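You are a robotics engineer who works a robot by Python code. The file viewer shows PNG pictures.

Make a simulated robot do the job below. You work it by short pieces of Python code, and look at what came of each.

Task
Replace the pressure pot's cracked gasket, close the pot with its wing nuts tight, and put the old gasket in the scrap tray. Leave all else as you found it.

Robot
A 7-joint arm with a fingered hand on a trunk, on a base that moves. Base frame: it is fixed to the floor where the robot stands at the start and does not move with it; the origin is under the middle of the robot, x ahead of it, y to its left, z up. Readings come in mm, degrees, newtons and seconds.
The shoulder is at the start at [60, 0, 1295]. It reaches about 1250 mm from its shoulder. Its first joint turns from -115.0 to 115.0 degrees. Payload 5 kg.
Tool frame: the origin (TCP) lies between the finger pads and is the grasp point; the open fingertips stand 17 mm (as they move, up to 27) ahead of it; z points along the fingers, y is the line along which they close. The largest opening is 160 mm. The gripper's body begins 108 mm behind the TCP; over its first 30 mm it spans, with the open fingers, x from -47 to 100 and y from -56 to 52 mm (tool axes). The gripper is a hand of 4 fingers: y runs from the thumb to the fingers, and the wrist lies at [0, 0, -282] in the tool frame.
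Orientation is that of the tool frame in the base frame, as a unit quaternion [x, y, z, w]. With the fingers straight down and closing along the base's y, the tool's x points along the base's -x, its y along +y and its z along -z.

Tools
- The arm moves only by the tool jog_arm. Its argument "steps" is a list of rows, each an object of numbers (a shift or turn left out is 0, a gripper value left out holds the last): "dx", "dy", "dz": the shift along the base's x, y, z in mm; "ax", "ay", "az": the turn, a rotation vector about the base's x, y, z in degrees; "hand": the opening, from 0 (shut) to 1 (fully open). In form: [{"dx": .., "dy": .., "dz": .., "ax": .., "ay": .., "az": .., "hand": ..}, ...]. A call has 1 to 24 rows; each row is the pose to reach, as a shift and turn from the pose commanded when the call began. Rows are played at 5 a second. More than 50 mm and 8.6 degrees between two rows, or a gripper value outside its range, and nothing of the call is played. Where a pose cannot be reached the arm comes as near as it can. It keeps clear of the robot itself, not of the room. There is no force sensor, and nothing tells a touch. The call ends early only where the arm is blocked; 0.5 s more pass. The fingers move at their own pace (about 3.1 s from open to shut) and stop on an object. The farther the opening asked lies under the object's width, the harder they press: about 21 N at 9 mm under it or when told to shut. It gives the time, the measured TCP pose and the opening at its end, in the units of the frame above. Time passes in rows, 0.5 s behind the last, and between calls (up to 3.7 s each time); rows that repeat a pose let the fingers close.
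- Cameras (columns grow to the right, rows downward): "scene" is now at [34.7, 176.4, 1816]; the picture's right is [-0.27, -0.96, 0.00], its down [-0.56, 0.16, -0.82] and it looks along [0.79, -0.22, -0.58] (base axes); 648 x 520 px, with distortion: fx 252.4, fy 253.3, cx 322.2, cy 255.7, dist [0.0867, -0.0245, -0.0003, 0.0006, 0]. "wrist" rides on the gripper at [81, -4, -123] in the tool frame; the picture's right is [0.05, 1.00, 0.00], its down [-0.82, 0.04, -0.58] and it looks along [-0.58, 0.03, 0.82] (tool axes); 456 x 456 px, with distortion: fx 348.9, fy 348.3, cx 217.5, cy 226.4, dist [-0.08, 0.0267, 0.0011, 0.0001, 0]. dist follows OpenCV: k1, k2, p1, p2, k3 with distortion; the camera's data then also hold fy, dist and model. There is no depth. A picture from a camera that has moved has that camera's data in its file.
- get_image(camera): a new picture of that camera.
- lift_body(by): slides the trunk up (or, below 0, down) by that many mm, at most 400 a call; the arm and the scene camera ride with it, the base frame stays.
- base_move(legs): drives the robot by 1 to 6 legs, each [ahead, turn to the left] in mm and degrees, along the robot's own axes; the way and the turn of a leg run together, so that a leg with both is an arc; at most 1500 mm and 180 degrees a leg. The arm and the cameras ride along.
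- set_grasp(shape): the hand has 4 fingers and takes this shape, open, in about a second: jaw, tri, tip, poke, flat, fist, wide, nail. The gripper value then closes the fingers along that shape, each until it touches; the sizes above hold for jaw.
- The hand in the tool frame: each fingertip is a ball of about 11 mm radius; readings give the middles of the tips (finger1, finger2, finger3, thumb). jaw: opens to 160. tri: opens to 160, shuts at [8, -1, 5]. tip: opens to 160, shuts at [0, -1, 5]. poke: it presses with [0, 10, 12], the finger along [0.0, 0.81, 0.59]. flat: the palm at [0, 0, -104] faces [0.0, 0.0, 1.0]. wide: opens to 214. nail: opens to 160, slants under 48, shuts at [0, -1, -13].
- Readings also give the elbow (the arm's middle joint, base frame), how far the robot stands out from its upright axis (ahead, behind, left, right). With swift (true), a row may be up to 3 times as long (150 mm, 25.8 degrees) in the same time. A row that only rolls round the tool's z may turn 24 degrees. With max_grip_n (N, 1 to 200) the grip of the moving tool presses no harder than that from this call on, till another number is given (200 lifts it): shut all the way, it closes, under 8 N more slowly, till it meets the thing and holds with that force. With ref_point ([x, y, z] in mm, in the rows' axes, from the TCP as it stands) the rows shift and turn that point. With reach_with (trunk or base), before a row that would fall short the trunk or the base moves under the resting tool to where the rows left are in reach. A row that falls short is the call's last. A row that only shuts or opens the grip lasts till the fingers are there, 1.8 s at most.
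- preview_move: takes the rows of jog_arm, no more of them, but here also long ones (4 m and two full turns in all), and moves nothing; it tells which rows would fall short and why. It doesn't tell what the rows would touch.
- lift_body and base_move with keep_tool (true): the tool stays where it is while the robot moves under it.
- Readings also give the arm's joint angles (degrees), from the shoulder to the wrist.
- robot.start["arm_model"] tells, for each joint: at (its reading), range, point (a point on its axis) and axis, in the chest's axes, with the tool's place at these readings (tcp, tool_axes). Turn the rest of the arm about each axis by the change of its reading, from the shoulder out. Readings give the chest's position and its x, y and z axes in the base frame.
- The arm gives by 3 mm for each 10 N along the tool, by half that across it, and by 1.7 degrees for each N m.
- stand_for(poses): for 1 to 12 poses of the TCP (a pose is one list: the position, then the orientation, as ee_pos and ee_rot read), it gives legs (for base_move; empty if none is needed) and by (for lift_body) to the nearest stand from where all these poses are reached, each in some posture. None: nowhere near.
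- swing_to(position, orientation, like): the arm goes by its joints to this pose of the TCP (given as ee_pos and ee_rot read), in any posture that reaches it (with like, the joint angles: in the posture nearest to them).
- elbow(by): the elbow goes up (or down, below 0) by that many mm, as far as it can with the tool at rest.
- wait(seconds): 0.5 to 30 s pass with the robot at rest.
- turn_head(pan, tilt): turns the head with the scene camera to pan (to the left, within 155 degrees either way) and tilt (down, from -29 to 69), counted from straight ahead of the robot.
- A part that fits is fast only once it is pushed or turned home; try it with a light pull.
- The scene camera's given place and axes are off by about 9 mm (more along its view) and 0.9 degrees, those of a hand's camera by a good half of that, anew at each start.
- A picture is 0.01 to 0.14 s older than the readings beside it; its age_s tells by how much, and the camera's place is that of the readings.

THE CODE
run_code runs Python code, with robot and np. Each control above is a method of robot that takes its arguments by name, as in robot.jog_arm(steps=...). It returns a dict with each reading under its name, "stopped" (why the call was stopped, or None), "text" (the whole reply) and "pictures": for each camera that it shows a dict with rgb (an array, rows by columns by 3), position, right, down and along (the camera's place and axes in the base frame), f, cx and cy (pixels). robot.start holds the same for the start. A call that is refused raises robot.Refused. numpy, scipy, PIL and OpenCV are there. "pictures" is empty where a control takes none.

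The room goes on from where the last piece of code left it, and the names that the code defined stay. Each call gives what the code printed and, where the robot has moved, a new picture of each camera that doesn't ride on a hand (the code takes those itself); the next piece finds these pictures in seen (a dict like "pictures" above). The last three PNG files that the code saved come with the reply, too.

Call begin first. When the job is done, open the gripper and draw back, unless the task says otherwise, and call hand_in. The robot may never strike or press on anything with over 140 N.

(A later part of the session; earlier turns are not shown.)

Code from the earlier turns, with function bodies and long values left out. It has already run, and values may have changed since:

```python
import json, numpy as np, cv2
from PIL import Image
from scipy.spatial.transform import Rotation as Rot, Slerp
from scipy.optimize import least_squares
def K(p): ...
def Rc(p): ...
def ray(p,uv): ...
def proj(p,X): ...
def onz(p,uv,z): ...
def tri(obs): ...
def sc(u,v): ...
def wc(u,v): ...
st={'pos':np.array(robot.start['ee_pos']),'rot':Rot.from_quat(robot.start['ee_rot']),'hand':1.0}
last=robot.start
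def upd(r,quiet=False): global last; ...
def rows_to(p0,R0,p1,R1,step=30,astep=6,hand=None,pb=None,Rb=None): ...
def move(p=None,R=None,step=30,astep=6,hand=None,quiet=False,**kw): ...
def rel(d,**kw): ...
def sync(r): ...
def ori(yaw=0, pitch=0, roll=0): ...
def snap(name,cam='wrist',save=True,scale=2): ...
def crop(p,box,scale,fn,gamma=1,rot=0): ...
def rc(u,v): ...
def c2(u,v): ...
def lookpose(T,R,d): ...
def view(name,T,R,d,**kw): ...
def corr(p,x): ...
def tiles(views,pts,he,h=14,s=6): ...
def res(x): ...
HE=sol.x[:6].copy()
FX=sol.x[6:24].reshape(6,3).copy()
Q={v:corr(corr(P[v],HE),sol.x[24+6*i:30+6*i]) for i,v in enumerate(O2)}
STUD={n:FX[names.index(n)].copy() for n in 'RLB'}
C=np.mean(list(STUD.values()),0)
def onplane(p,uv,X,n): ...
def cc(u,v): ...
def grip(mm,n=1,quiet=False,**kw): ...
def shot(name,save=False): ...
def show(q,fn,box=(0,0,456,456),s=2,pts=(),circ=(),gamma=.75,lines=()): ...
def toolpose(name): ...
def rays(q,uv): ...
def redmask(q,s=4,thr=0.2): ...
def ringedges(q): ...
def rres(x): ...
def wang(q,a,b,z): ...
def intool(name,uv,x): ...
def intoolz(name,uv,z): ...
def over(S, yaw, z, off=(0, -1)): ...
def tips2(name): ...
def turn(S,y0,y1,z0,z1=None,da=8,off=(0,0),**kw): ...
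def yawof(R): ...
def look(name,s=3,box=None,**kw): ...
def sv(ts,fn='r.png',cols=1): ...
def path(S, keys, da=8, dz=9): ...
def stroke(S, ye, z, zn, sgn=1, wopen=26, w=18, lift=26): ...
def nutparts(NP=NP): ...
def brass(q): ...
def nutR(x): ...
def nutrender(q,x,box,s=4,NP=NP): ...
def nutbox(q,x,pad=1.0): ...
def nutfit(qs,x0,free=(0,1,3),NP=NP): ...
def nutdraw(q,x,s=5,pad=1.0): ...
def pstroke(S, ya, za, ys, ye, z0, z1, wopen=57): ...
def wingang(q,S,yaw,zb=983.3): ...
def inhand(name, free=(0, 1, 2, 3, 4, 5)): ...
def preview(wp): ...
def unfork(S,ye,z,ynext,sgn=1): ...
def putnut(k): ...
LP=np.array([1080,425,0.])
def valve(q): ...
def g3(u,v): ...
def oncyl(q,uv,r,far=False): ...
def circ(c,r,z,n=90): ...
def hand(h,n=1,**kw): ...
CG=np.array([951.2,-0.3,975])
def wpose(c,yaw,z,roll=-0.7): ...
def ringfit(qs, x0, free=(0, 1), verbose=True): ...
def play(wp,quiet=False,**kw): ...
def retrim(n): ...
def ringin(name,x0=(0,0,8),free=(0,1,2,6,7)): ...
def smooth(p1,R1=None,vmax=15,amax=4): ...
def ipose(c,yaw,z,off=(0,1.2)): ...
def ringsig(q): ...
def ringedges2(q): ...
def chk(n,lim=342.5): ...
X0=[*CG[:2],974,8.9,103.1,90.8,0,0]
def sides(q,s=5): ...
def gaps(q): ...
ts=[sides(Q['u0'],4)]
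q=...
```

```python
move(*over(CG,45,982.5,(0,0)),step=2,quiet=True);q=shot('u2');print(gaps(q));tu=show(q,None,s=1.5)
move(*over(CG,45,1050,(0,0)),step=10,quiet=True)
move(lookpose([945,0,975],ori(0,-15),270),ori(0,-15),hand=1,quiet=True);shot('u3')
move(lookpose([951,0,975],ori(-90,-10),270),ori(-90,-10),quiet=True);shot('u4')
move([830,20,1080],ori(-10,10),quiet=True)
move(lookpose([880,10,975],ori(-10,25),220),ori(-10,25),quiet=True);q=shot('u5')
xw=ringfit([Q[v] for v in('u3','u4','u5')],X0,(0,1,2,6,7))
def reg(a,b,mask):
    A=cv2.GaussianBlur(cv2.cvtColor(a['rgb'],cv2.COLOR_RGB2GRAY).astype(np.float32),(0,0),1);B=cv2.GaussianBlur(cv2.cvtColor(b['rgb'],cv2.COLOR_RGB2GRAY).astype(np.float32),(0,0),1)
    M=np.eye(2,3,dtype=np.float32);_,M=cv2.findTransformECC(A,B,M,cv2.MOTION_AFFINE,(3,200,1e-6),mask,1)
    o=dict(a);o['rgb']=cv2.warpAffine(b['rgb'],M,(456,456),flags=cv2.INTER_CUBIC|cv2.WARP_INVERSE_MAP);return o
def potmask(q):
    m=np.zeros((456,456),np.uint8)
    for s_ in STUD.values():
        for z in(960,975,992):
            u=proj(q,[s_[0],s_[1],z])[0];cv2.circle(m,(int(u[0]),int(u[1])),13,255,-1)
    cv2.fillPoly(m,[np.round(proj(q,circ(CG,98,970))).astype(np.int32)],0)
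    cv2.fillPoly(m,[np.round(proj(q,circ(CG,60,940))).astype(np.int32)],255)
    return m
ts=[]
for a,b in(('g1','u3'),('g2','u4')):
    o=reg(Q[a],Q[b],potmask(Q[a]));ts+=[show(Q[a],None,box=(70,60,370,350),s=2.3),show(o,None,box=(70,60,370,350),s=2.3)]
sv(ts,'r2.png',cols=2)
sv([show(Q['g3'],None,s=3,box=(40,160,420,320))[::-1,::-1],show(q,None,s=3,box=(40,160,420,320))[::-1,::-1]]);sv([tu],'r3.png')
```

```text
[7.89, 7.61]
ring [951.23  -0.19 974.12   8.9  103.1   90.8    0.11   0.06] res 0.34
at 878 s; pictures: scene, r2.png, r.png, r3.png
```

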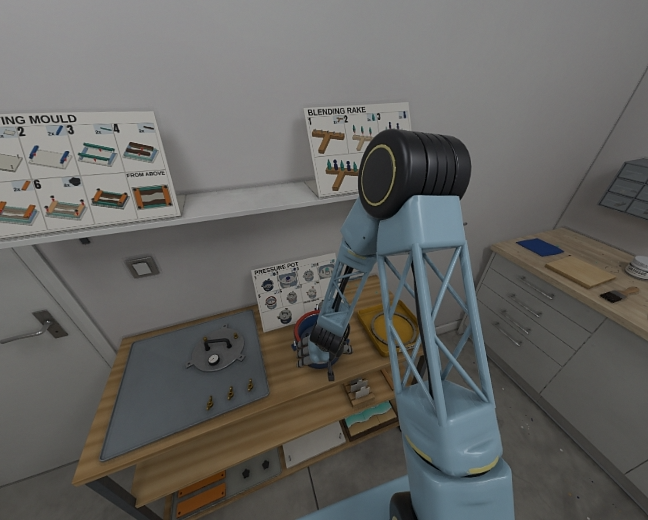

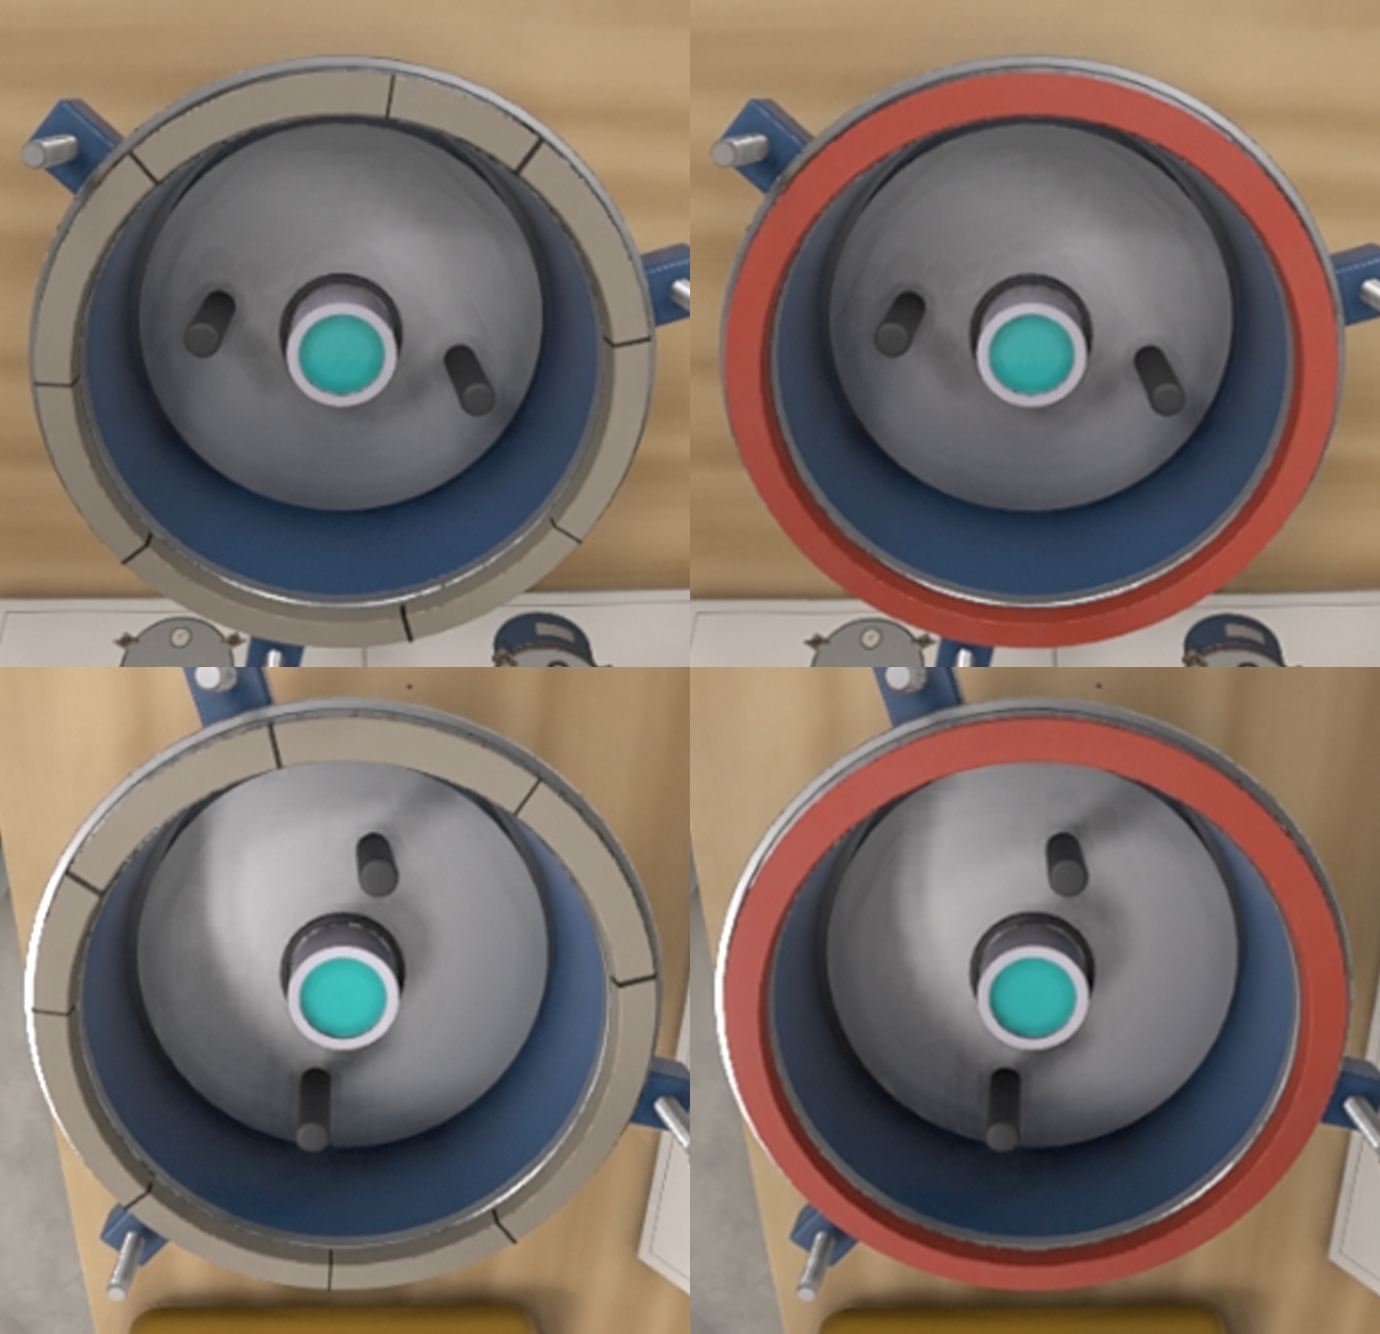

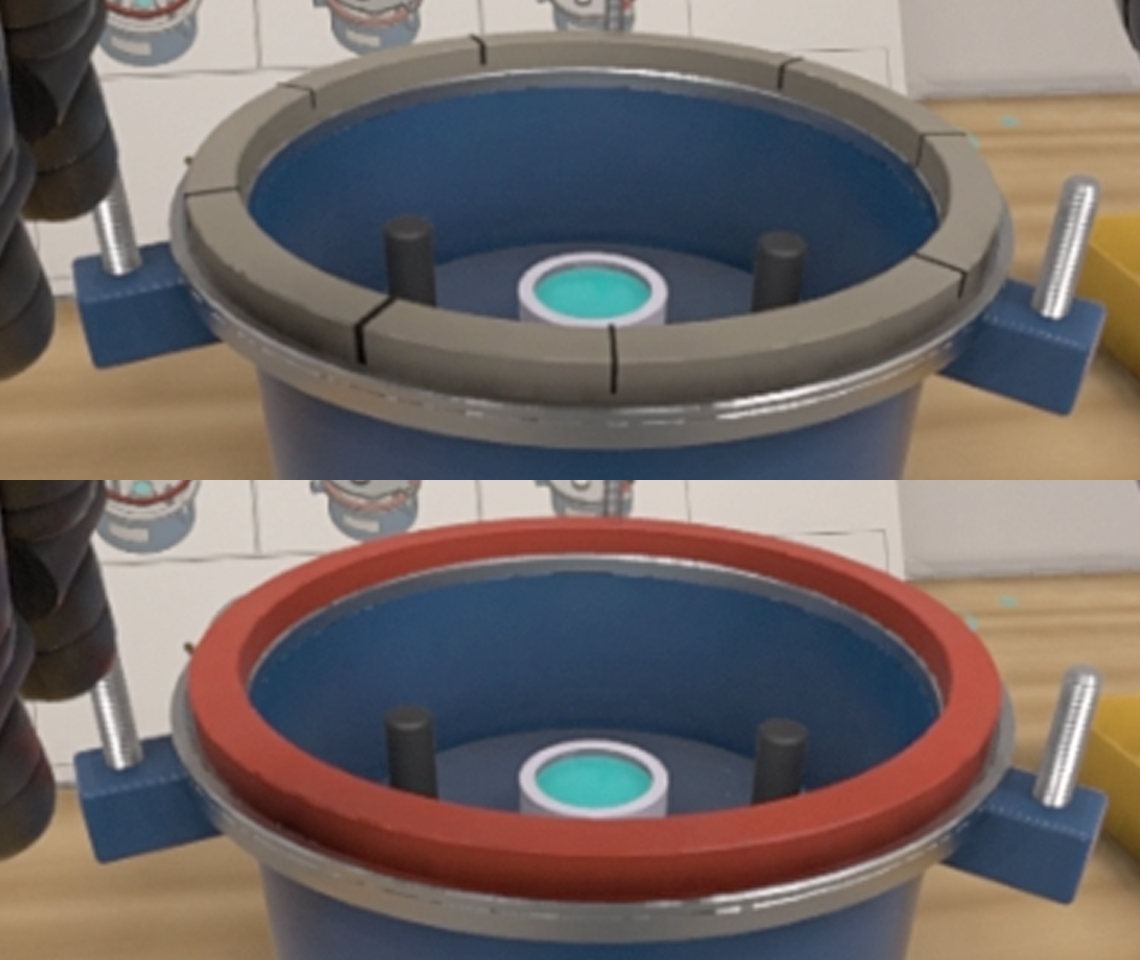

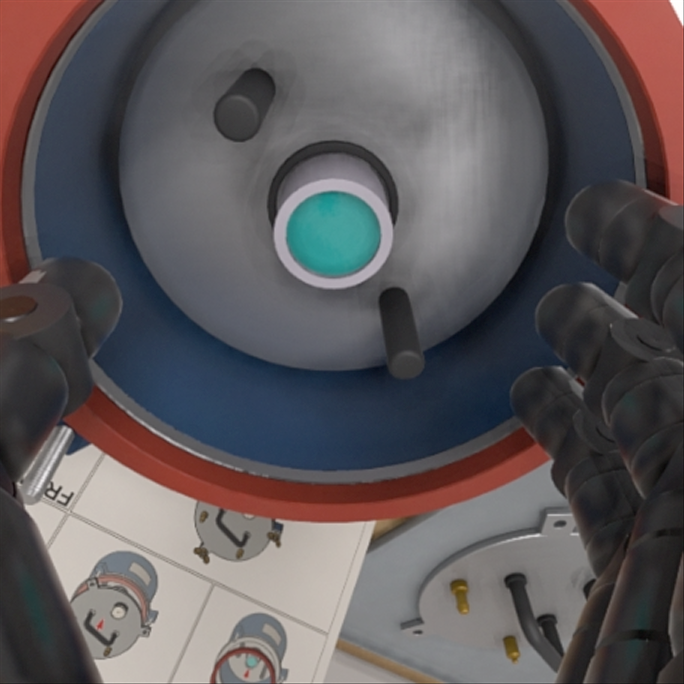

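```python
from scipy.ndimage import map_coordinates, gaussian_filter1d
LID0=np.array([C[0],C[1],982,-10.4,0,0])
def lidR(x): return Rot.from_rotvec(np.radians([x[4],x[5],0]))*Rot.from_euler('z',x[3],degrees=True)
def L2W(x,p): return lidR(x).apply(p)+x[:3]
GA=lidR(LID0).inv().apply(FX[0]-LID0[:3])
def valvec(q,guess):
    u=np.round(guess).astype(int);b=(max(0,u[0]-32),max(0,u[1]-32),u[0]+32,u[1]+32)
    m=brass(q)[b[1]:b[3],b[0]:b[2]];m=(m>.3).astype(np.uint8);cs,_=cv2.findContours(m,cv2.RETR_EXTERNAL,cv2.CHAIN_APPROX_NONE)
    h=cv2.convexHull(np.vstack([c for c in cs if len(c)>15]));M=cv2.moments(h);return np.array([M['m10']/M['m00']+b[0],M['m01']/M['m00']+b[1]])
VA=lidR(LID0).inv().apply(onz(Q['h1'],valvec(Q['h1'],(348,35)),996)-LID0[:3])
def edgepts(q,x,c,r,n,w,sign=0,minb=70):
    a=np.linspace(0,2*np.pi,n,endpoint=False);D=np.c_[np.cos(a),np.sin(a),0*a]
    u=proj(q,L2W(x,c+r*D));u2=proj(q,L2W(x,c+(r+1)*D));N=u2-u;N/=np.linalg.norm(N,axis=1)[:,None]
    im=q['rgb'].astype(float);t=np.arange(-w,w+.01,.25);out=[]
    for uu,nn,dd in zip(u,N,D):
        if (uu<w+1).any() or (uu>454-w).any(): continue
        pr=np.array([map_coordinates(im[...,k],[uu[1]+t*nn[1],uu[0]+t*nn[0]],order=1) for k in range(3)])
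        if pr[:,:4].mean()<minb or (sign==0 and pr[:,-4:].mean()<45): continue
        g=gaussian_filter1d(pr,2.5,axis=1,order=1);g=np.linalg.norm(g,axis=0) if sign==0 else sign*g.mean(0)
        k=np.argmax(g)
        if g[k]>1.2 and 2<k<len(t)-3: out.append(uu+t[k]*nn)
    return np.array(out)
def lidfit(q,x0,free=(0,1,2,3,4,5),RL=104.7,RG=19.2,draw=False):
    x=np.array(x0,float);free=list(free)
    for w in(9,5,3):
        eo=edgepts(q,x,np.zeros(3),RL,240,w);eg=edgepts(q,x,GA,RG,48,min(w,6),-1,110);v=valvec(q,proj(q,L2W(x,VA))[0])
        ro,rg=rays(q,eo),rays(q,eg)
        def f(p):
            y=x.copy();y[free]=p;Ri=lidR(y).inv();out=[]
            for (o,d),c,r in((ro,np.zeros(3),RL),(rg,GA,RG)):
                o2=Ri.apply(o-y[:3])-c;d2=Ri.apply(d);out.append(np.linalg.norm((o2+d2*(-o2[2]/d2[:,2])[:,None])[:,:2],axis=1)-r)
            out.append((proj(q,L2W(y,VA))[0]-v)*1.2);return np.concatenate(out)
        s=least_squares(f,x[free],loss='cauchy',f_scale=.4);x[free]=s.x
    if draw:
        t=show(q,None,s=1.5,pts=[L2W(x,GA),L2W(x,VA)])
        for u in np.vstack([eo,eg])*1.5: cv2.circle(t,(int(u[0]),int(u[1])),1,(255,0,0),-1)
        return x,t
    return x
ts=[]
for v,dz in(('h1',0),('h2',0),('h3',10),('h4',25),('h5',70)):
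    x,t=lidfit(Q[v],LID0+[0,0,dz,0,0,0],draw=True);print(v,x)
    if v in('h2','h5'): ts.append(t)
move([830,20,1090],ori(-10,0),quiet=True)
move([950,330,1070],ori(-70),step=25,hand=44/160,quiet=True)
move(*over(LP,-100.4,980,(0,0)),step=20,quiet=True)
move(*over(LP,-100.4,935,(0,0)),step=10,quiet=True)
q=shot('j0');x,t=lidfit(q,[LP[0],LP[1],852,-10.4,0,0],draw=True);print(x);ts.append(t);xl=lidfit(q,[LP[0],LP[1],852,-10.4,0,0],(0,1,2,3));print(xl)
sv(ts,cols=2)
```

```text
h1 [951.25   1.7  982.64  -8.8   -0.27   0.12]
h2 [951.59   1.49 984.57 -11.5   -0.07  -0.43]
h3 [951.01   0.51 996.52 -11.4   -0.51  -0.72]
h4 [ 951.6     0.16 1009.87  -11.16   -0.42   -1.1 ]
h5 [ 952.37    1.38 1053.99  -10.83    0.05   -1.45]
[1080.86  425.43  852.85   -9.24    0.43    0.13]
[1080.72  425.89  852.66  -11.08    0.      0.  ]
at 888 s; pictures: scene, r.png
```

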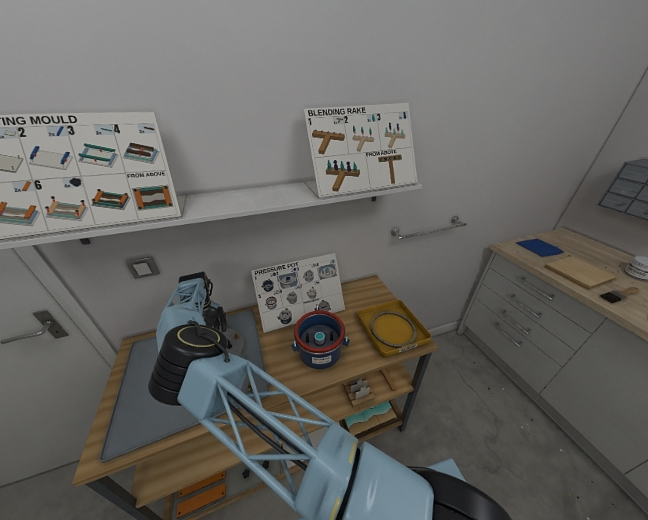

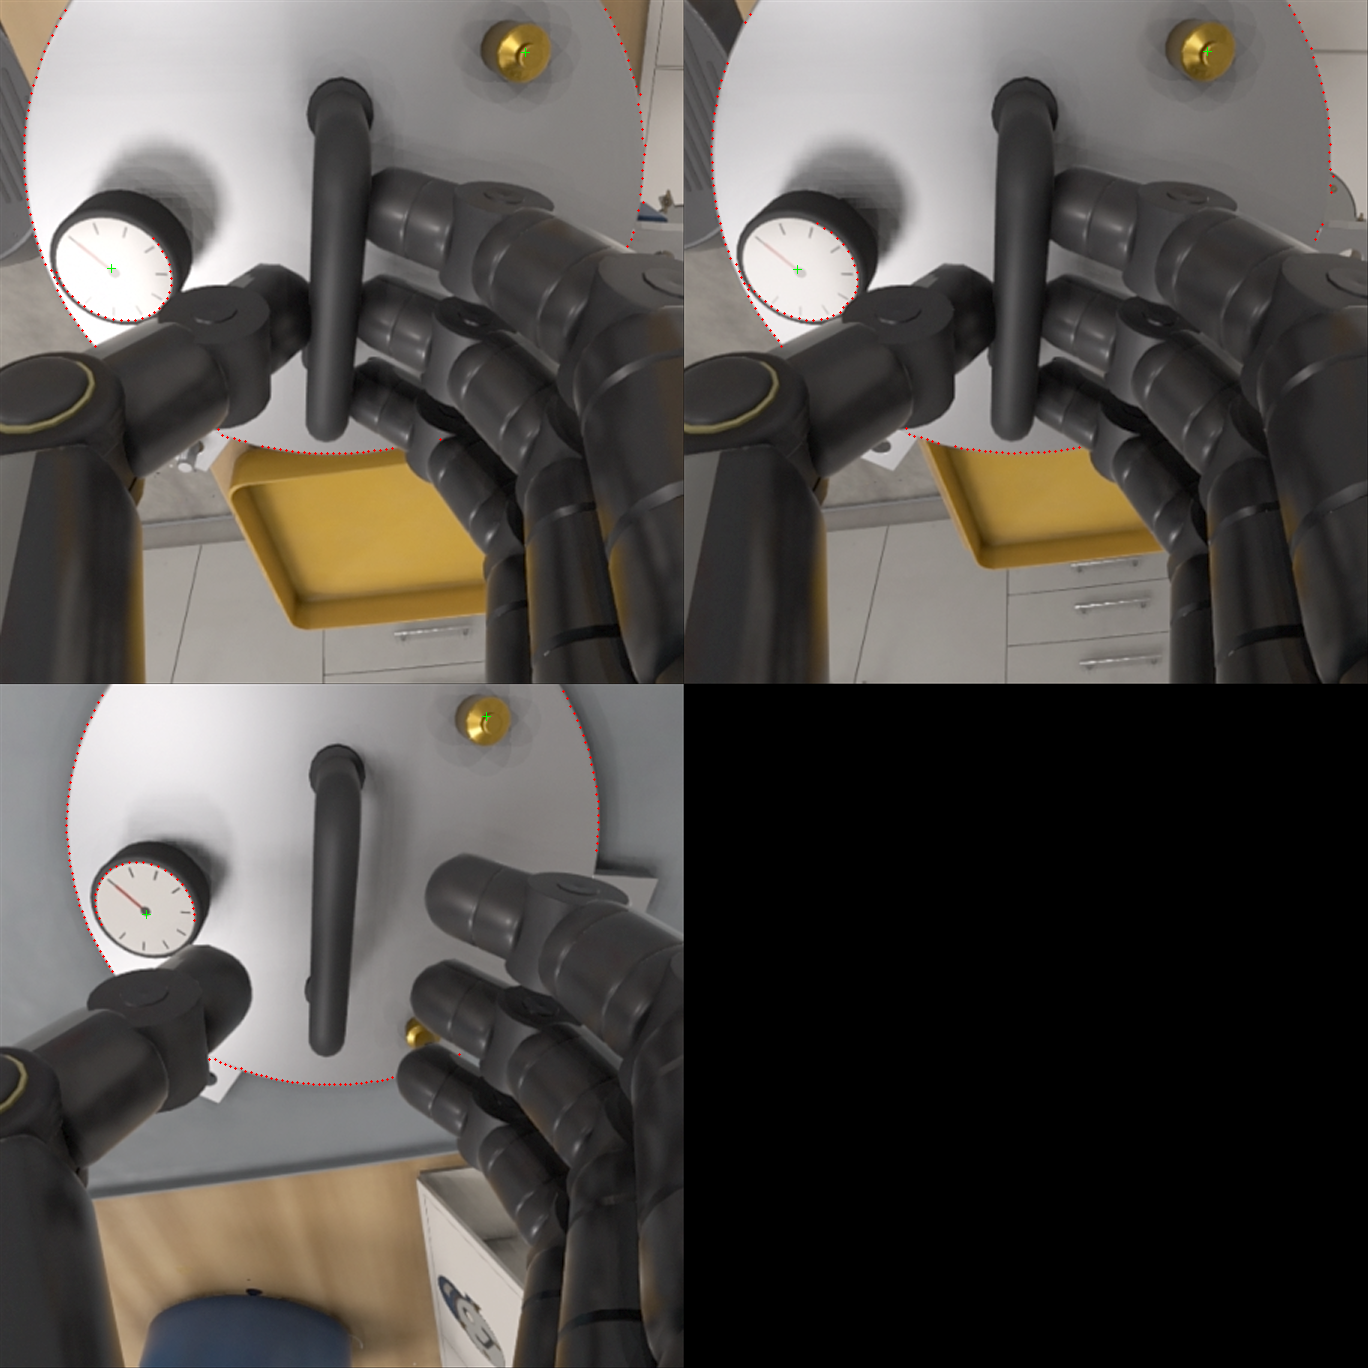

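```python
def lidfit(q,x0,free=(0,1,2,3,4,5),RL=104.7,RG=17.8,draw=False):
    x=np.array(x0,float);free=list(free)
    for w in(9,6,4,3):
        eo=edgepts(q,x,np.zeros(3),RL,240,w);eg=edgepts(q,x,GA,RG,72,min(w,6),-1,110)
        ro,rg=rays(q,eo),rays(q,eg)
        def f(p):
            y=x.copy();y[free]=p[:-1];Ri=lidR(y).inv();out=[]
            for (o,d),c,r in((ro,np.zeros(3),RL),(rg,GA,p[-1])):
                o2=Ri.apply(o-y[:3])-c;d2=Ri.apply(d);out.append(np.linalg.norm((o2+d2*(-o2[2]/d2[:,2])[:,None])[:,:2],axis=1)-r)
            return np.concatenate(out)
        s=least_squares(f,np.r_[x[free],RG],loss='cauchy',f_scale=.4 if w<5 else 1.);x[free]=s.x[:-1];RG=s.x[-1]
    if draw:
        print('RG',round(RG,2),len(eo),len(eg),np.median(abs(s.fun)).round(2))
        t=show(q,None,s=1.5,pts=[L2W(x,GA)])
        for u in np.vstack([eo,eg])*1.5: cv2.circle(t,(int(u[0]),int(u[1])),1,(255,0,0),-1)
        return x,t
    return x
LH0=np.array([0,0,-51,90,0,0.])
ts=[]
for v,dz in(('h1',0),('h2',0),('h3',10),('h4',25),('h5',70)):
    x,t=lidfit(Q[v],LID0+[0,0,dz,0,0,0],draw=True);print(v,x,'in hand',lidfit(inhand(v),LH0))
    if v in('h2',): ts.append(t)
print('h6 in hand',lidfit(inhand('h6'),LH0))
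xl=lidfit(Q['j0'],[LP[0],LP[1],852.7,-10.4,0,0],(0,1,2,3));print(xl)
move(*over(xl,-100.4,903.5,(0,0)),step=8,quiet=True)
q=shot('j1');print('j1 in hand',lidfit(inhand('j1'),LH0),q['tcp'])
ts.append(show(q,None,s=1.5));sv(ts,cols=2)
```

```text
RG 17.88 111 47 0.03
h1 [951.29   1.81 982.59  -9.98  -0.33   0.19] in hand [ -0.38   0.95 -48.27  90.38  -0.09  -0.45]
RG 17.9 108 72 0.02
h2 [952.12   1.92 984.35  -9.92  -0.35   0.13] in hand [ -0.28   0.78 -47.51  90.42  -0.04  -0.48]
RG 17.89 107 72 0.03
h3 [951.68   1.1  996.25  -9.74  -0.88  -0.04] in hand [ -0.02   1.11 -47.91  90.51   0.18  -1.  ]
RG 17.9 103 72 0.05
h4 [ 952.45    0.77 1009.54   -9.62   -0.83   -0.21] in hand [ -0.01   1.26 -47.85  90.6    0.45  -0.82]
RG 17.89 94 72 0.02
h5 [ 953.29    2.15 1053.51   -9.14   -0.53   -0.43] in hand [ -0.59   1.25 -47.96  91.18   0.54  -0.63]
h6 in hand [ -0.32   1.85 -47.84  90.78   1.19   0.09]
[1080.76  425.9   852.66   -9.78    0.      0.  ]
j1 in hand [  1.27  -0.42 -51.64  90.32  -0.06   0.23] [1081.8  426.5  903.2]
at 889 s; pictures: scene, r.png
```

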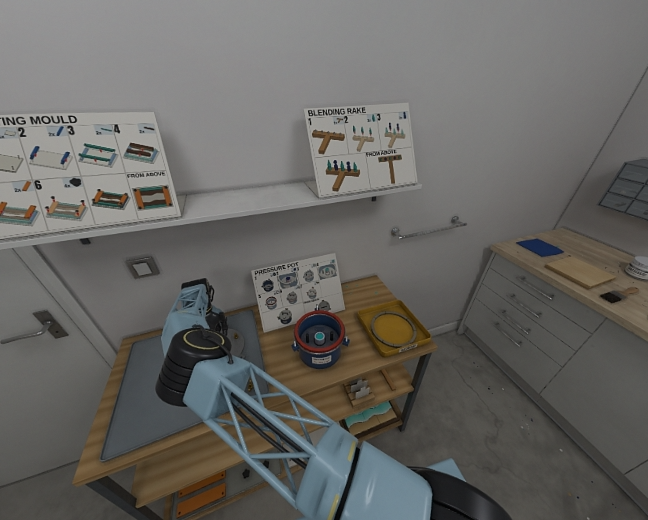

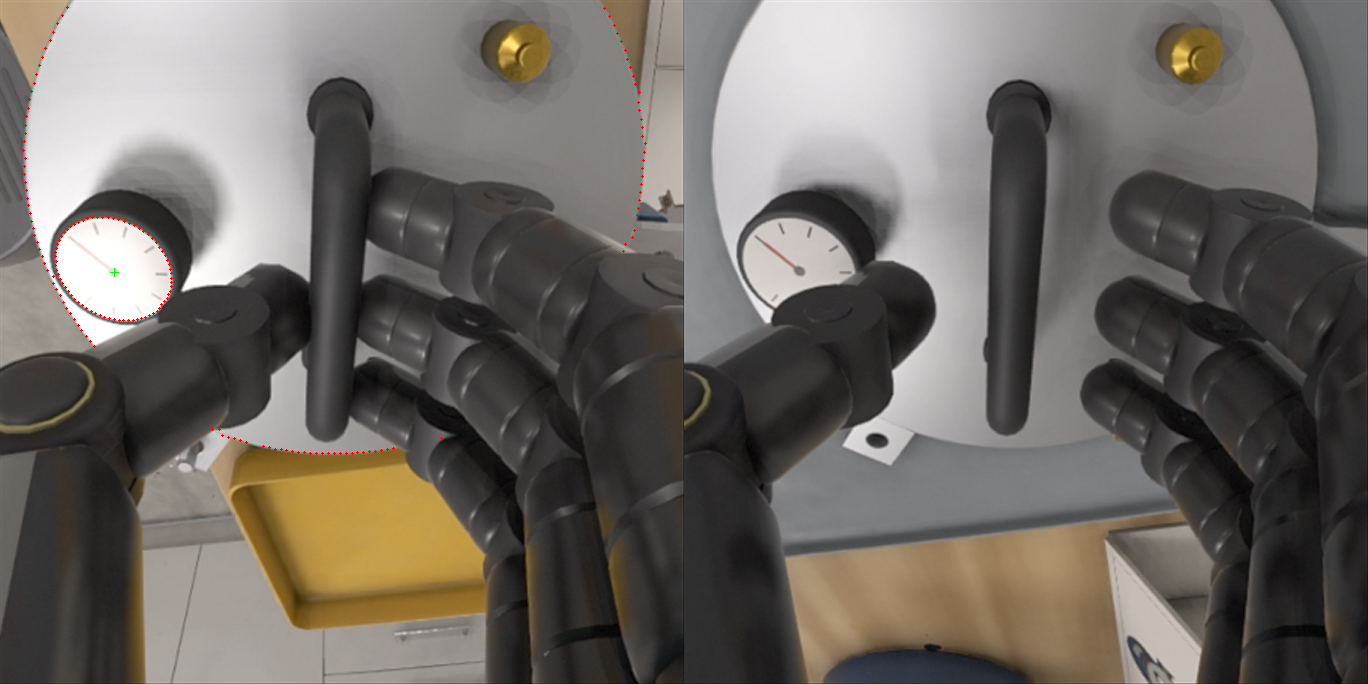

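```python
Rz=Rot.from_euler('z',-100.4,degrees=True)
move(st['pos']+Rz.apply([1.3,-1.0,0])+[0,0,-3],step=1.5,quiet=True)
q=shot('j2');print('j2 in hand',lidfit(inhand('j2'),LH0),q['tcp'])
grip(20,1);grip(0,5)
q=shot('j3');print('j3 in hand',lidfit(inhand('j3'),LH0),q['tcp'])
play(smooth(st['pos']+[0,0,15],vmax=3),quiet=True)
q=shot('j4');print('j4 in hand',lidfit(inhand('j4'),LH0),q['tcp'],q['tips'].tolist())
play(smooth(st['pos']+[-10,0,70],vmax=12),quiet=True)
q=shot('j5');print('j5 in hand',lidfit(inhand('j5'),LH0),q['tcp']);sv([show(q,None,s=1.5)])
```

```text
j2 in hand [ -0.03  -0.46 -48.14  90.2    0.01   0.31] [1081.6  425.7  901.8]
ask 20 w 19.1 [[30.3, 21.0, 6.9], [-0.6, 19.8, 7.1], [-30.3, 21.3, 7.0], [0.0, -22.7, 3.3]] [1081.6, 425.7, 901.9] None
ask 0 w 7.9 [[30.4, 13.0, 5.5], [-0.2, 13.1, 6.6], [-30.6, 13.9, 5.5], [-0.2, -16.8, 4.2]] [1080.3, 425.6, 900.4] None
j3 in hand [ -0.09  -0.12 -47.45  90.32  -0.01   0.25] [1080.3  425.6  900.4]
j4 in hand [ -0.09   0.43 -47.79  90.14   0.56   0.17] [1080.9  424.4  915.1] [[30.2, 13.9, 5.9], [0.2, 13.8, 5.7], [-30.6, 13.9, 5.5], [-0.2, -16.8, 4.2]]
j5 in hand [ -0.11   0.39 -47.82  90.21   0.58   0.1 ] [1070.2  426.4  984. ]
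at 900 s; pictures: scene, r.png
```

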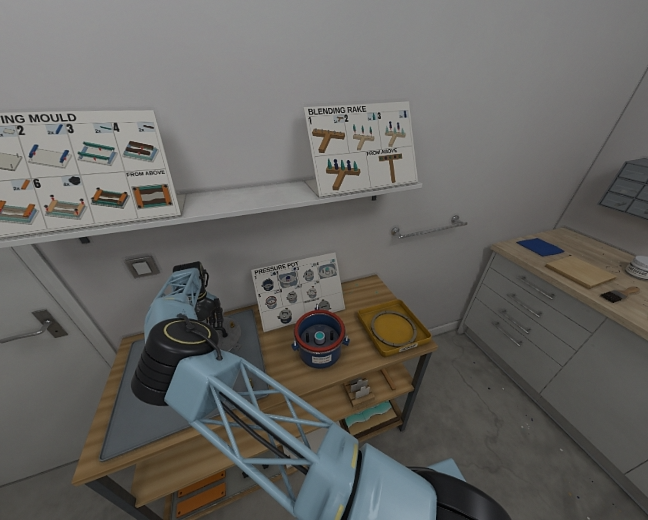

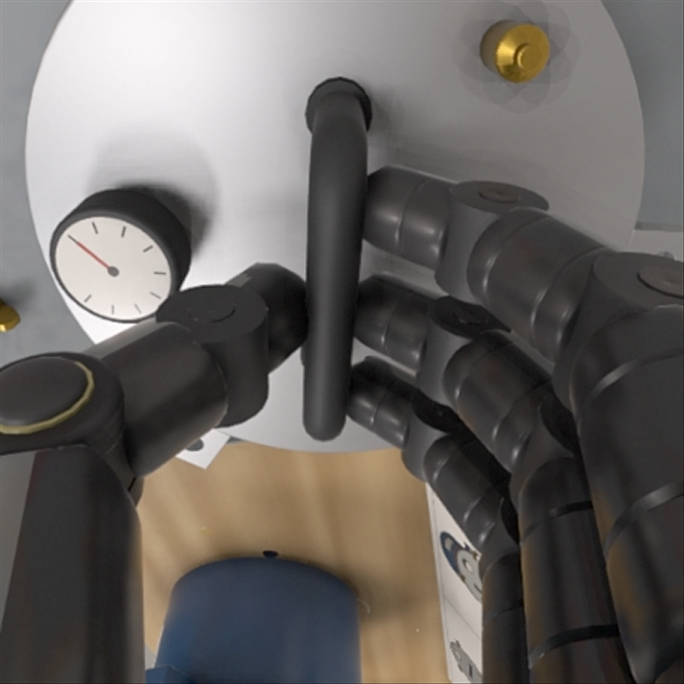

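```python
play(smooth([951,390,1080],vmax=18),quiet=True)
play(smooth(*over(C,-100.4,1080,(0,0)),vmax=20),quiet=True)
def lidworld(n):
    q=shot(n);xi=lidfit(inhand(n),LH0);xw=lidfit(q,[*st['pos'][:2],st['pos'][2]-48,-10,0,0]);print(n,'cmd',st['pos'],'tcp',q['tcp'],'hand',xi,'\n    world',xw,'rel',xw[:3]-st['pos']);return xw
W_=[]
for z in(1074,1068,1062,1057):
    move(*over(C,-100.4,z,(0,0)),step=3,quiet=True);W_.append(lidworld('j6'))
print(np.mean(W_,0),last['joint angles'])
sv([show(Q['j6'],None,s=1.5,pts=list(STUD.values())),show(Q['h4'],None,s=1.5,pts=list(STUD.values()))],cols=2)
```

```text
j6 cmd [ 951.24    0.02 1074.  ] tcp [ 952.7    0.7 1073.9] hand [ -0.38   1.44 -47.89  90.72   2.21   0.01] 
    world [ 955.75    1.21 1024.81   -9.07   -1.04   -1.94] rel [  4.51   1.19 -49.19]
j6 cmd [ 951.24    0.02 1068.  ] tcp [ 953.5    0.5 1067.6] hand [ -0.51   1.57 -47.91  90.82   2.33  -0.06] 
    world [ 954.2     0.63 1020.72   -9.92   -0.59   -2.15] rel [  2.97   0.62 -47.28]
j6 cmd [ 951.24    0.02 1062.  ] tcp [ 952.2    1.  1061.6] hand [ -0.5    1.49 -47.95  90.83   2.22  -0.07] 
    world [ 953.68    0.77 1014.26   -9.87   -0.64   -2.06] rel [  2.45   0.75 -47.74]
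j6 cmd [ 951.24    0.02 1057.  ] tcp [ 951.6    0.3 1057.5] hand [ -0.54   1.63 -47.91  90.87   2.39  -0.09] 
    world [ 954.98    1.84 1007.28   -9.62   -0.92   -2.12] rel [  3.74   1.83 -49.72]
[ 954.65    1.11 1016.77   -9.62   -0.8    -2.07] [-41.5, 56.6, -60.2, 103.4, 58.5, 57.9, -33.1]
at 915 s; pictures: scene, r.png
```

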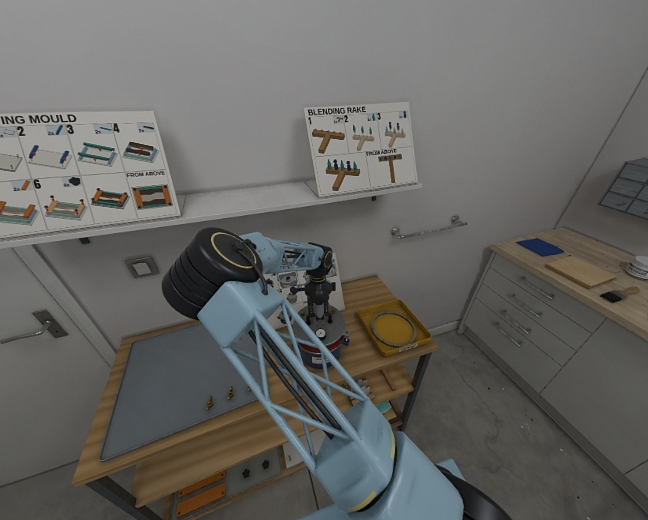

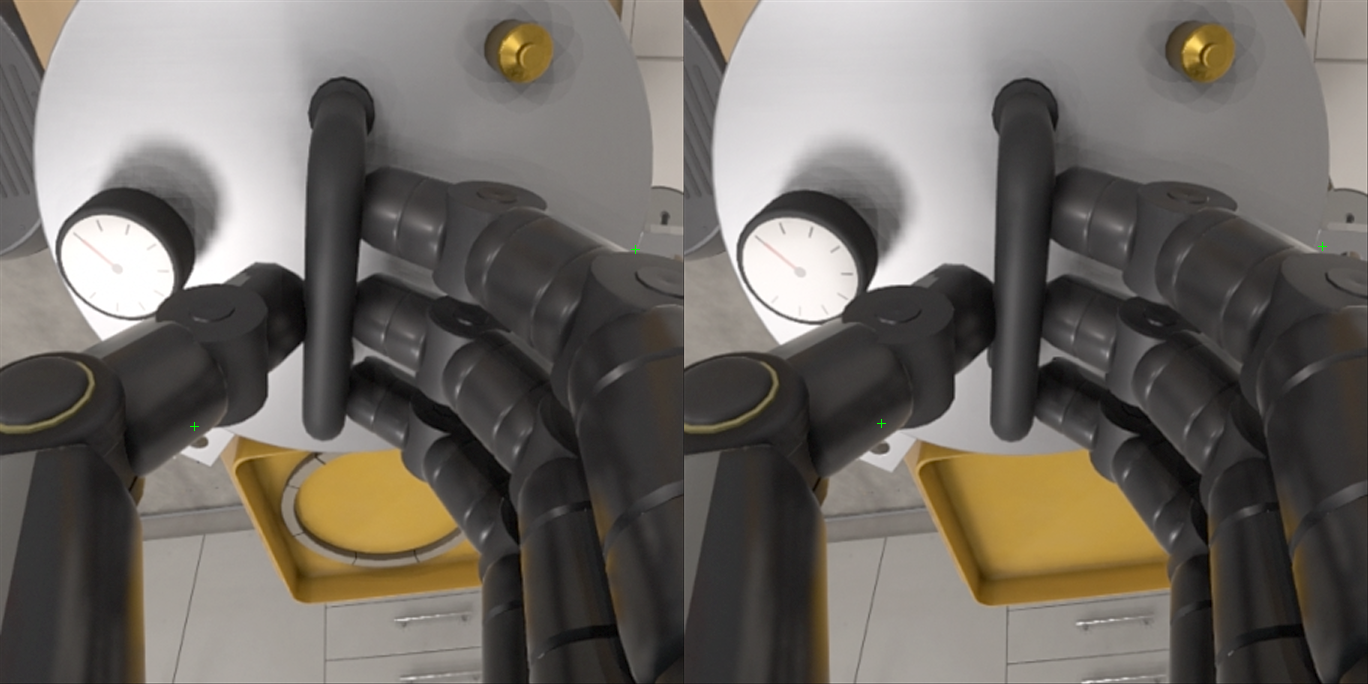

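```python
TGT=np.array([951.7,1.5,0,-9.95,-0.35,0.15])
def lidcorr(xw,dz=0):
    dR=lidR(TGT)*lidR(xw).inv();c=st['pos']+[0,0,-48]+np.r_[xw[:2]-st['pos'][:2],0]
    c2=np.array([TGT[0],TGT[1],c[2]+dz]);move(c2+dR.apply(st['pos']-c),dR*st['rot'],step=1.5,astep=1,quiet=True)
lidcorr(np.mean(W_,0),-1)
W_=[lidworld('j7')]
rel([0,0,-1.5],quiet=True);W_.append(lidworld('j7'))
rel([0,0,-1.5],quiet=True);W_.append(lidworld('j7'))
print(np.mean(W_,0))
```

```text
j7 cmd [ 950.13    0.04 1056.09] tcp [ 950.7   -0.2 1055.7] hand [ -0.76   1.9  -48.01  91.16   2.87  -0.28] 
    world [ 951.46    1.27 1008.3    -9.46   -0.31   -0.6 ] rel [  1.32   1.23 -47.79]
j7 cmd [ 950.13    0.04 1054.59] tcp [ 952.6   -0.4 1054. ] hand [ -0.55   2.03 -47.93  90.9    2.91  -0.1 ] 
    world [ 952.64    0.68 1006.92   -9.75   -0.12   -0.59] rel [  2.5    0.64 -47.67]
j7 cmd [ 950.13    0.04 1053.09] tcp [ 950.5    2.1 1053. ] hand [ -0.57   2.12 -47.9   90.87   2.95  -0.07] 
    world [ 951.87    1.84 1005.05   -9.73   -0.19   -0.69] rel [  1.74   1.8  -48.04]
[ 951.99    1.26 1006.75   -9.65   -0.21   -0.63]
at 918 s; pictures: scene
```

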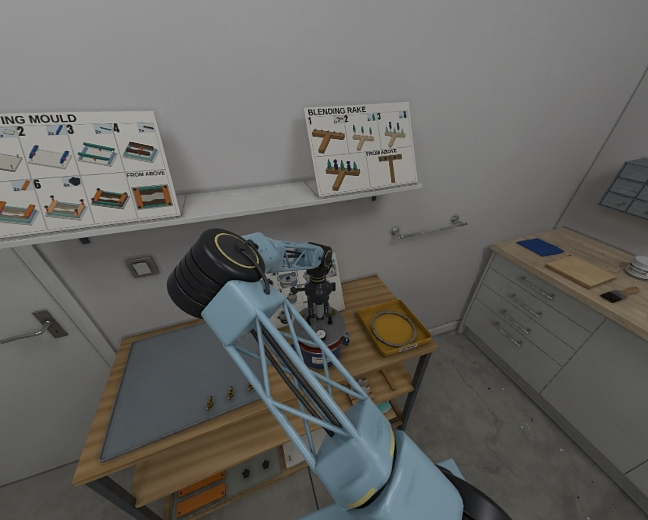

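```python
move(st['pos']+[-0.3,0.2,0],Rot.from_rotvec(np.radians([0,0,-.3]))*st['rot'],quiet=True)
ts=[]
for k in range(4):
    rel([0,0,-3],step=1,quiet=True);xw=lidworld('j8');ts.append(show(Q['j8'],None,box=(90,260,190,340),s=5,pts=list(STUD.values())))
    if abs(xw[4])>1.6 or abs(xw[5]+.4)>1.6: break
sv(ts,cols=2)
```

```text
j8 cmd [ 949.83    0.24 1050.09] tcp [ 951.2   -0.2 1052.2] hand [ -0.6    2.02 -47.92  90.97   2.89  -0.13] 
    world [ 952.42    1.99 1001.24  -10.09   -0.42   -0.63] rel [  2.59   1.75 -48.84]
j8 cmd [ 949.83    0.24 1047.09] tcp [ 951.     1.1 1047.3] hand [ -0.62   2.17 -47.93  90.88   2.91  -0.09] 
    world [951.89   1.22 999.59 -10.17  -0.35  -0.66] rel [  2.06   0.98 -47.5 ]
j8 cmd [ 949.83    0.24 1044.09] tcp [ 950.8    1.8 1044.4] hand [ -0.51   2.04 -47.89  90.79   2.83  -0.05] 
    world [952.06   0.88 996.6  -10.16  -0.19  -0.62] rel [  2.23   0.64 -47.48]
j8 cmd [ 949.83    0.24 1041.09] tcp [ 951.1    0.4 1042.5] hand [ -0.63   2.05 -47.97  90.95   2.87  -0.16] 
    world [952.61   1.28 993.91 -10.26  -0.25  -0.61] rel [  2.78   1.04 -47.17]
at 924 s; pictures: scene, r.png
```

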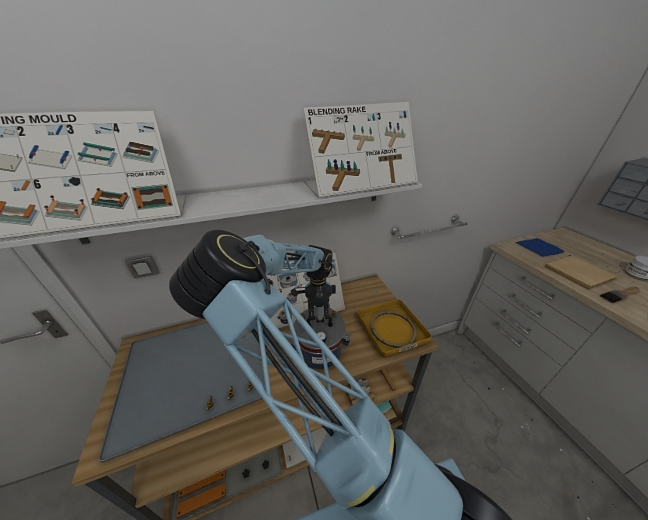

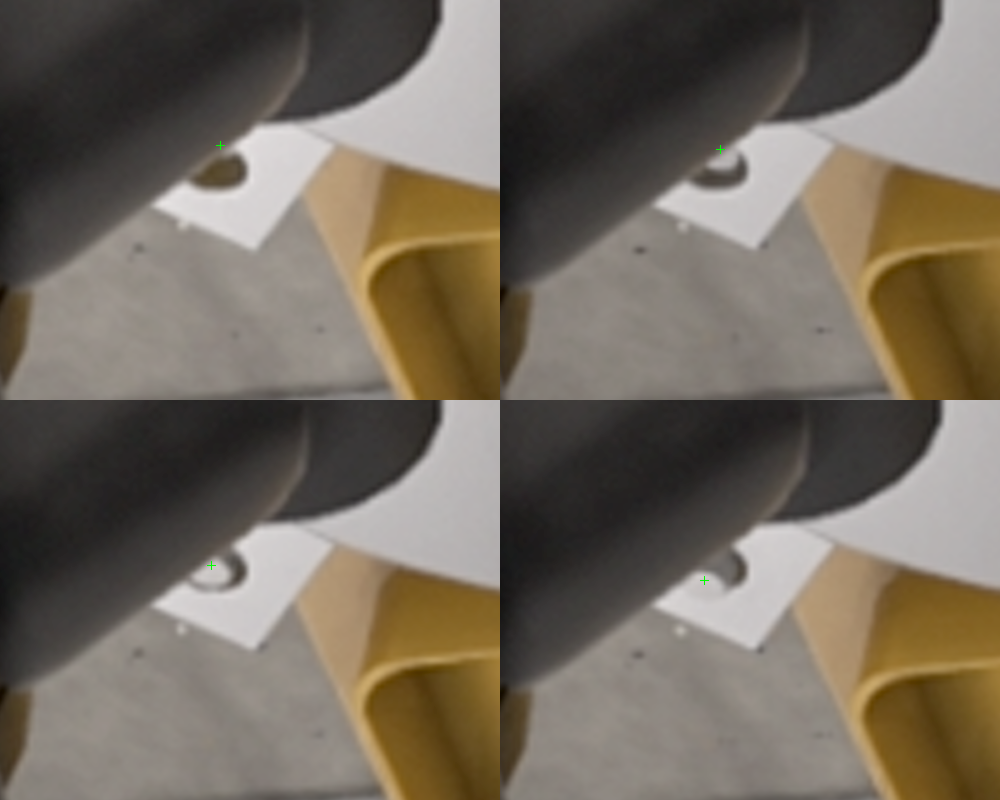

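```python
ts=[]
for d in (4,3,2.5,2):
    rel([-0.1,0,-d],step=1,quiet=True);xw=lidworld('j9');ts.append(show(Q['j9'],None,box=(90,260,190,340),s=5,pts=list(STUD.values())))
sv(ts,cols=2)
```

```text
j9 cmd [ 949.73    0.24 1037.09] tcp [ 951.6    1.2 1037.7] hand [ -0.48   2.09 -47.84  90.77   2.87   0.01] 
    world [952.98   0.74 989.91 -10.29  -0.23  -0.67] rel [  3.25   0.5  -47.18]
j9 cmd [ 949.63    0.24 1034.09] tcp [ 950.7    0.4 1033.5] hand [ -0.43   2.16 -47.8   90.7    2.93   0.05] 
    world [952.22   3.01 985.98 -10.35  -0.16  -0.71] rel [  2.59   2.77 -48.11]
j9 cmd [ 949.53    0.24 1031.59] tcp [ 949.5    0.4 1031.4] hand [ -0.33   1.56 -47.82  90.8    2.2   -0.2 ] 
    world [950.91   1.78 983.82 -10.26  -0.28   0.07] rel [  1.38   1.54 -47.77]
j9 cmd [ 949.43    0.24 1029.59] tcp [ 949.5    0.5 1031.2] hand [ -0.26   1.64 -47.6   90.79   2.16  -0.19] 
    world [951.01   1.83 983.81 -10.26  -0.27   0.11] rel [  1.58   1.59 -45.78]
at 931 s; pictures: scene, r.png
```

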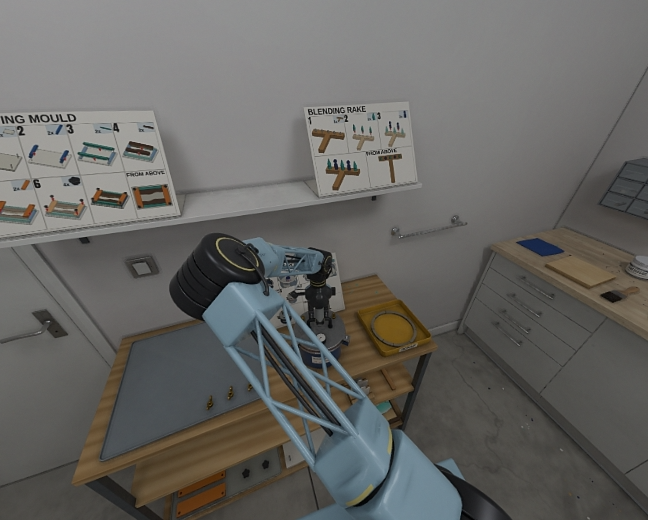

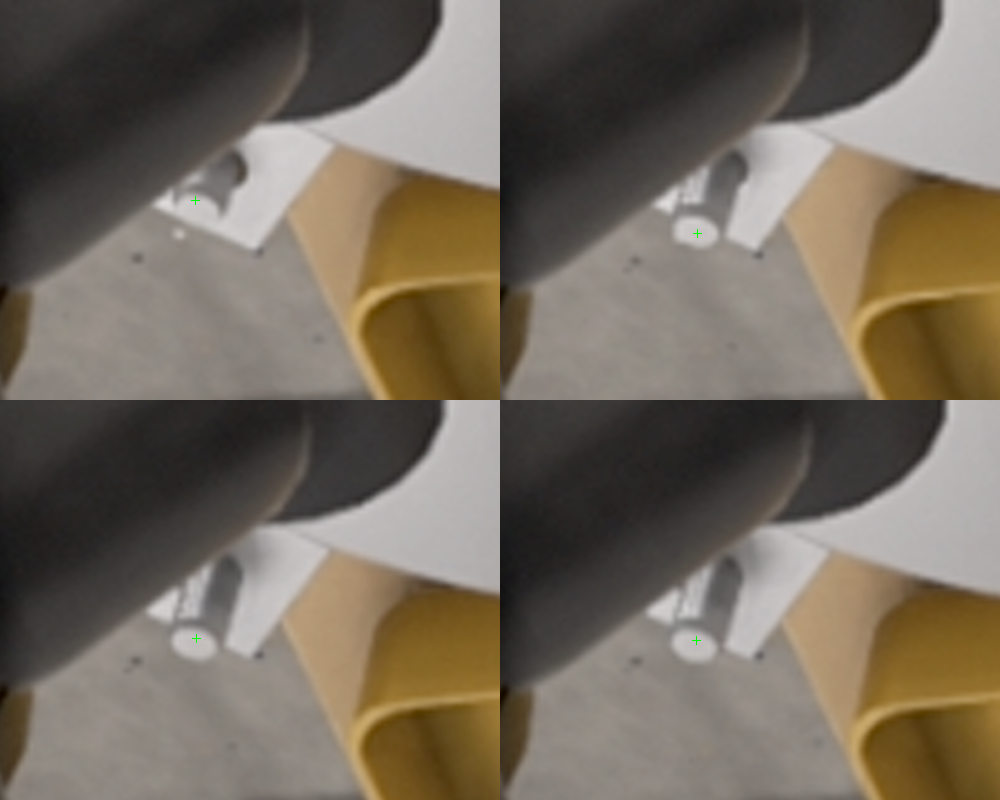

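```python
rel([0,0,1],quiet=True)
for w in(10,14,18,24,44): grip(w,1,quiet=True)
xw=lidworld('j10')
move(*over(C,-100.4,1100,(0,0)),step=10,quiet=True)
move(lookpose([940,0,1000],ori(-90,-20),260),ori(-90,-20),hand=1,quiet=True);q=shot('j11');t0=show(q,None,s=1.5)
print(lidfit(q,LID0))
move(lookpose([940,0,1000],ori(0,-15),260),ori(0,-15),quiet=True);q=shot('j12');t1=show(q,None,s=1.5)
print(lidfit(q,LID0),'orig',lidfit(Q['b1'],LID0))
sv([t0,t1],cols=2)
Image.fromarray(tiles(['j11','j12'],list(STUD.values()),HE,h=22,s=7)).save('t1.png')
```

```text
j10 cmd [ 949.43    0.24 1030.59] tcp [ 949.5    0.2 1029.9] hand [ -0.88   1.74 -47.44  90.84   2.1   -0.18] 
    world [950.73   2.05 983.9  -10.19  -0.21   0.18] rel [  1.29   1.81 -46.69]
[950.53  -0.86 983.59 -11.49   0.92  -0.27]
[947.88  -0.3  982.23 -10.67   0.15  -0.  ] orig [951.03  -0.3  984.01 -10.88   0.27  -0.03]
at 944 s; pictures: scene, r.png, t1.png
```

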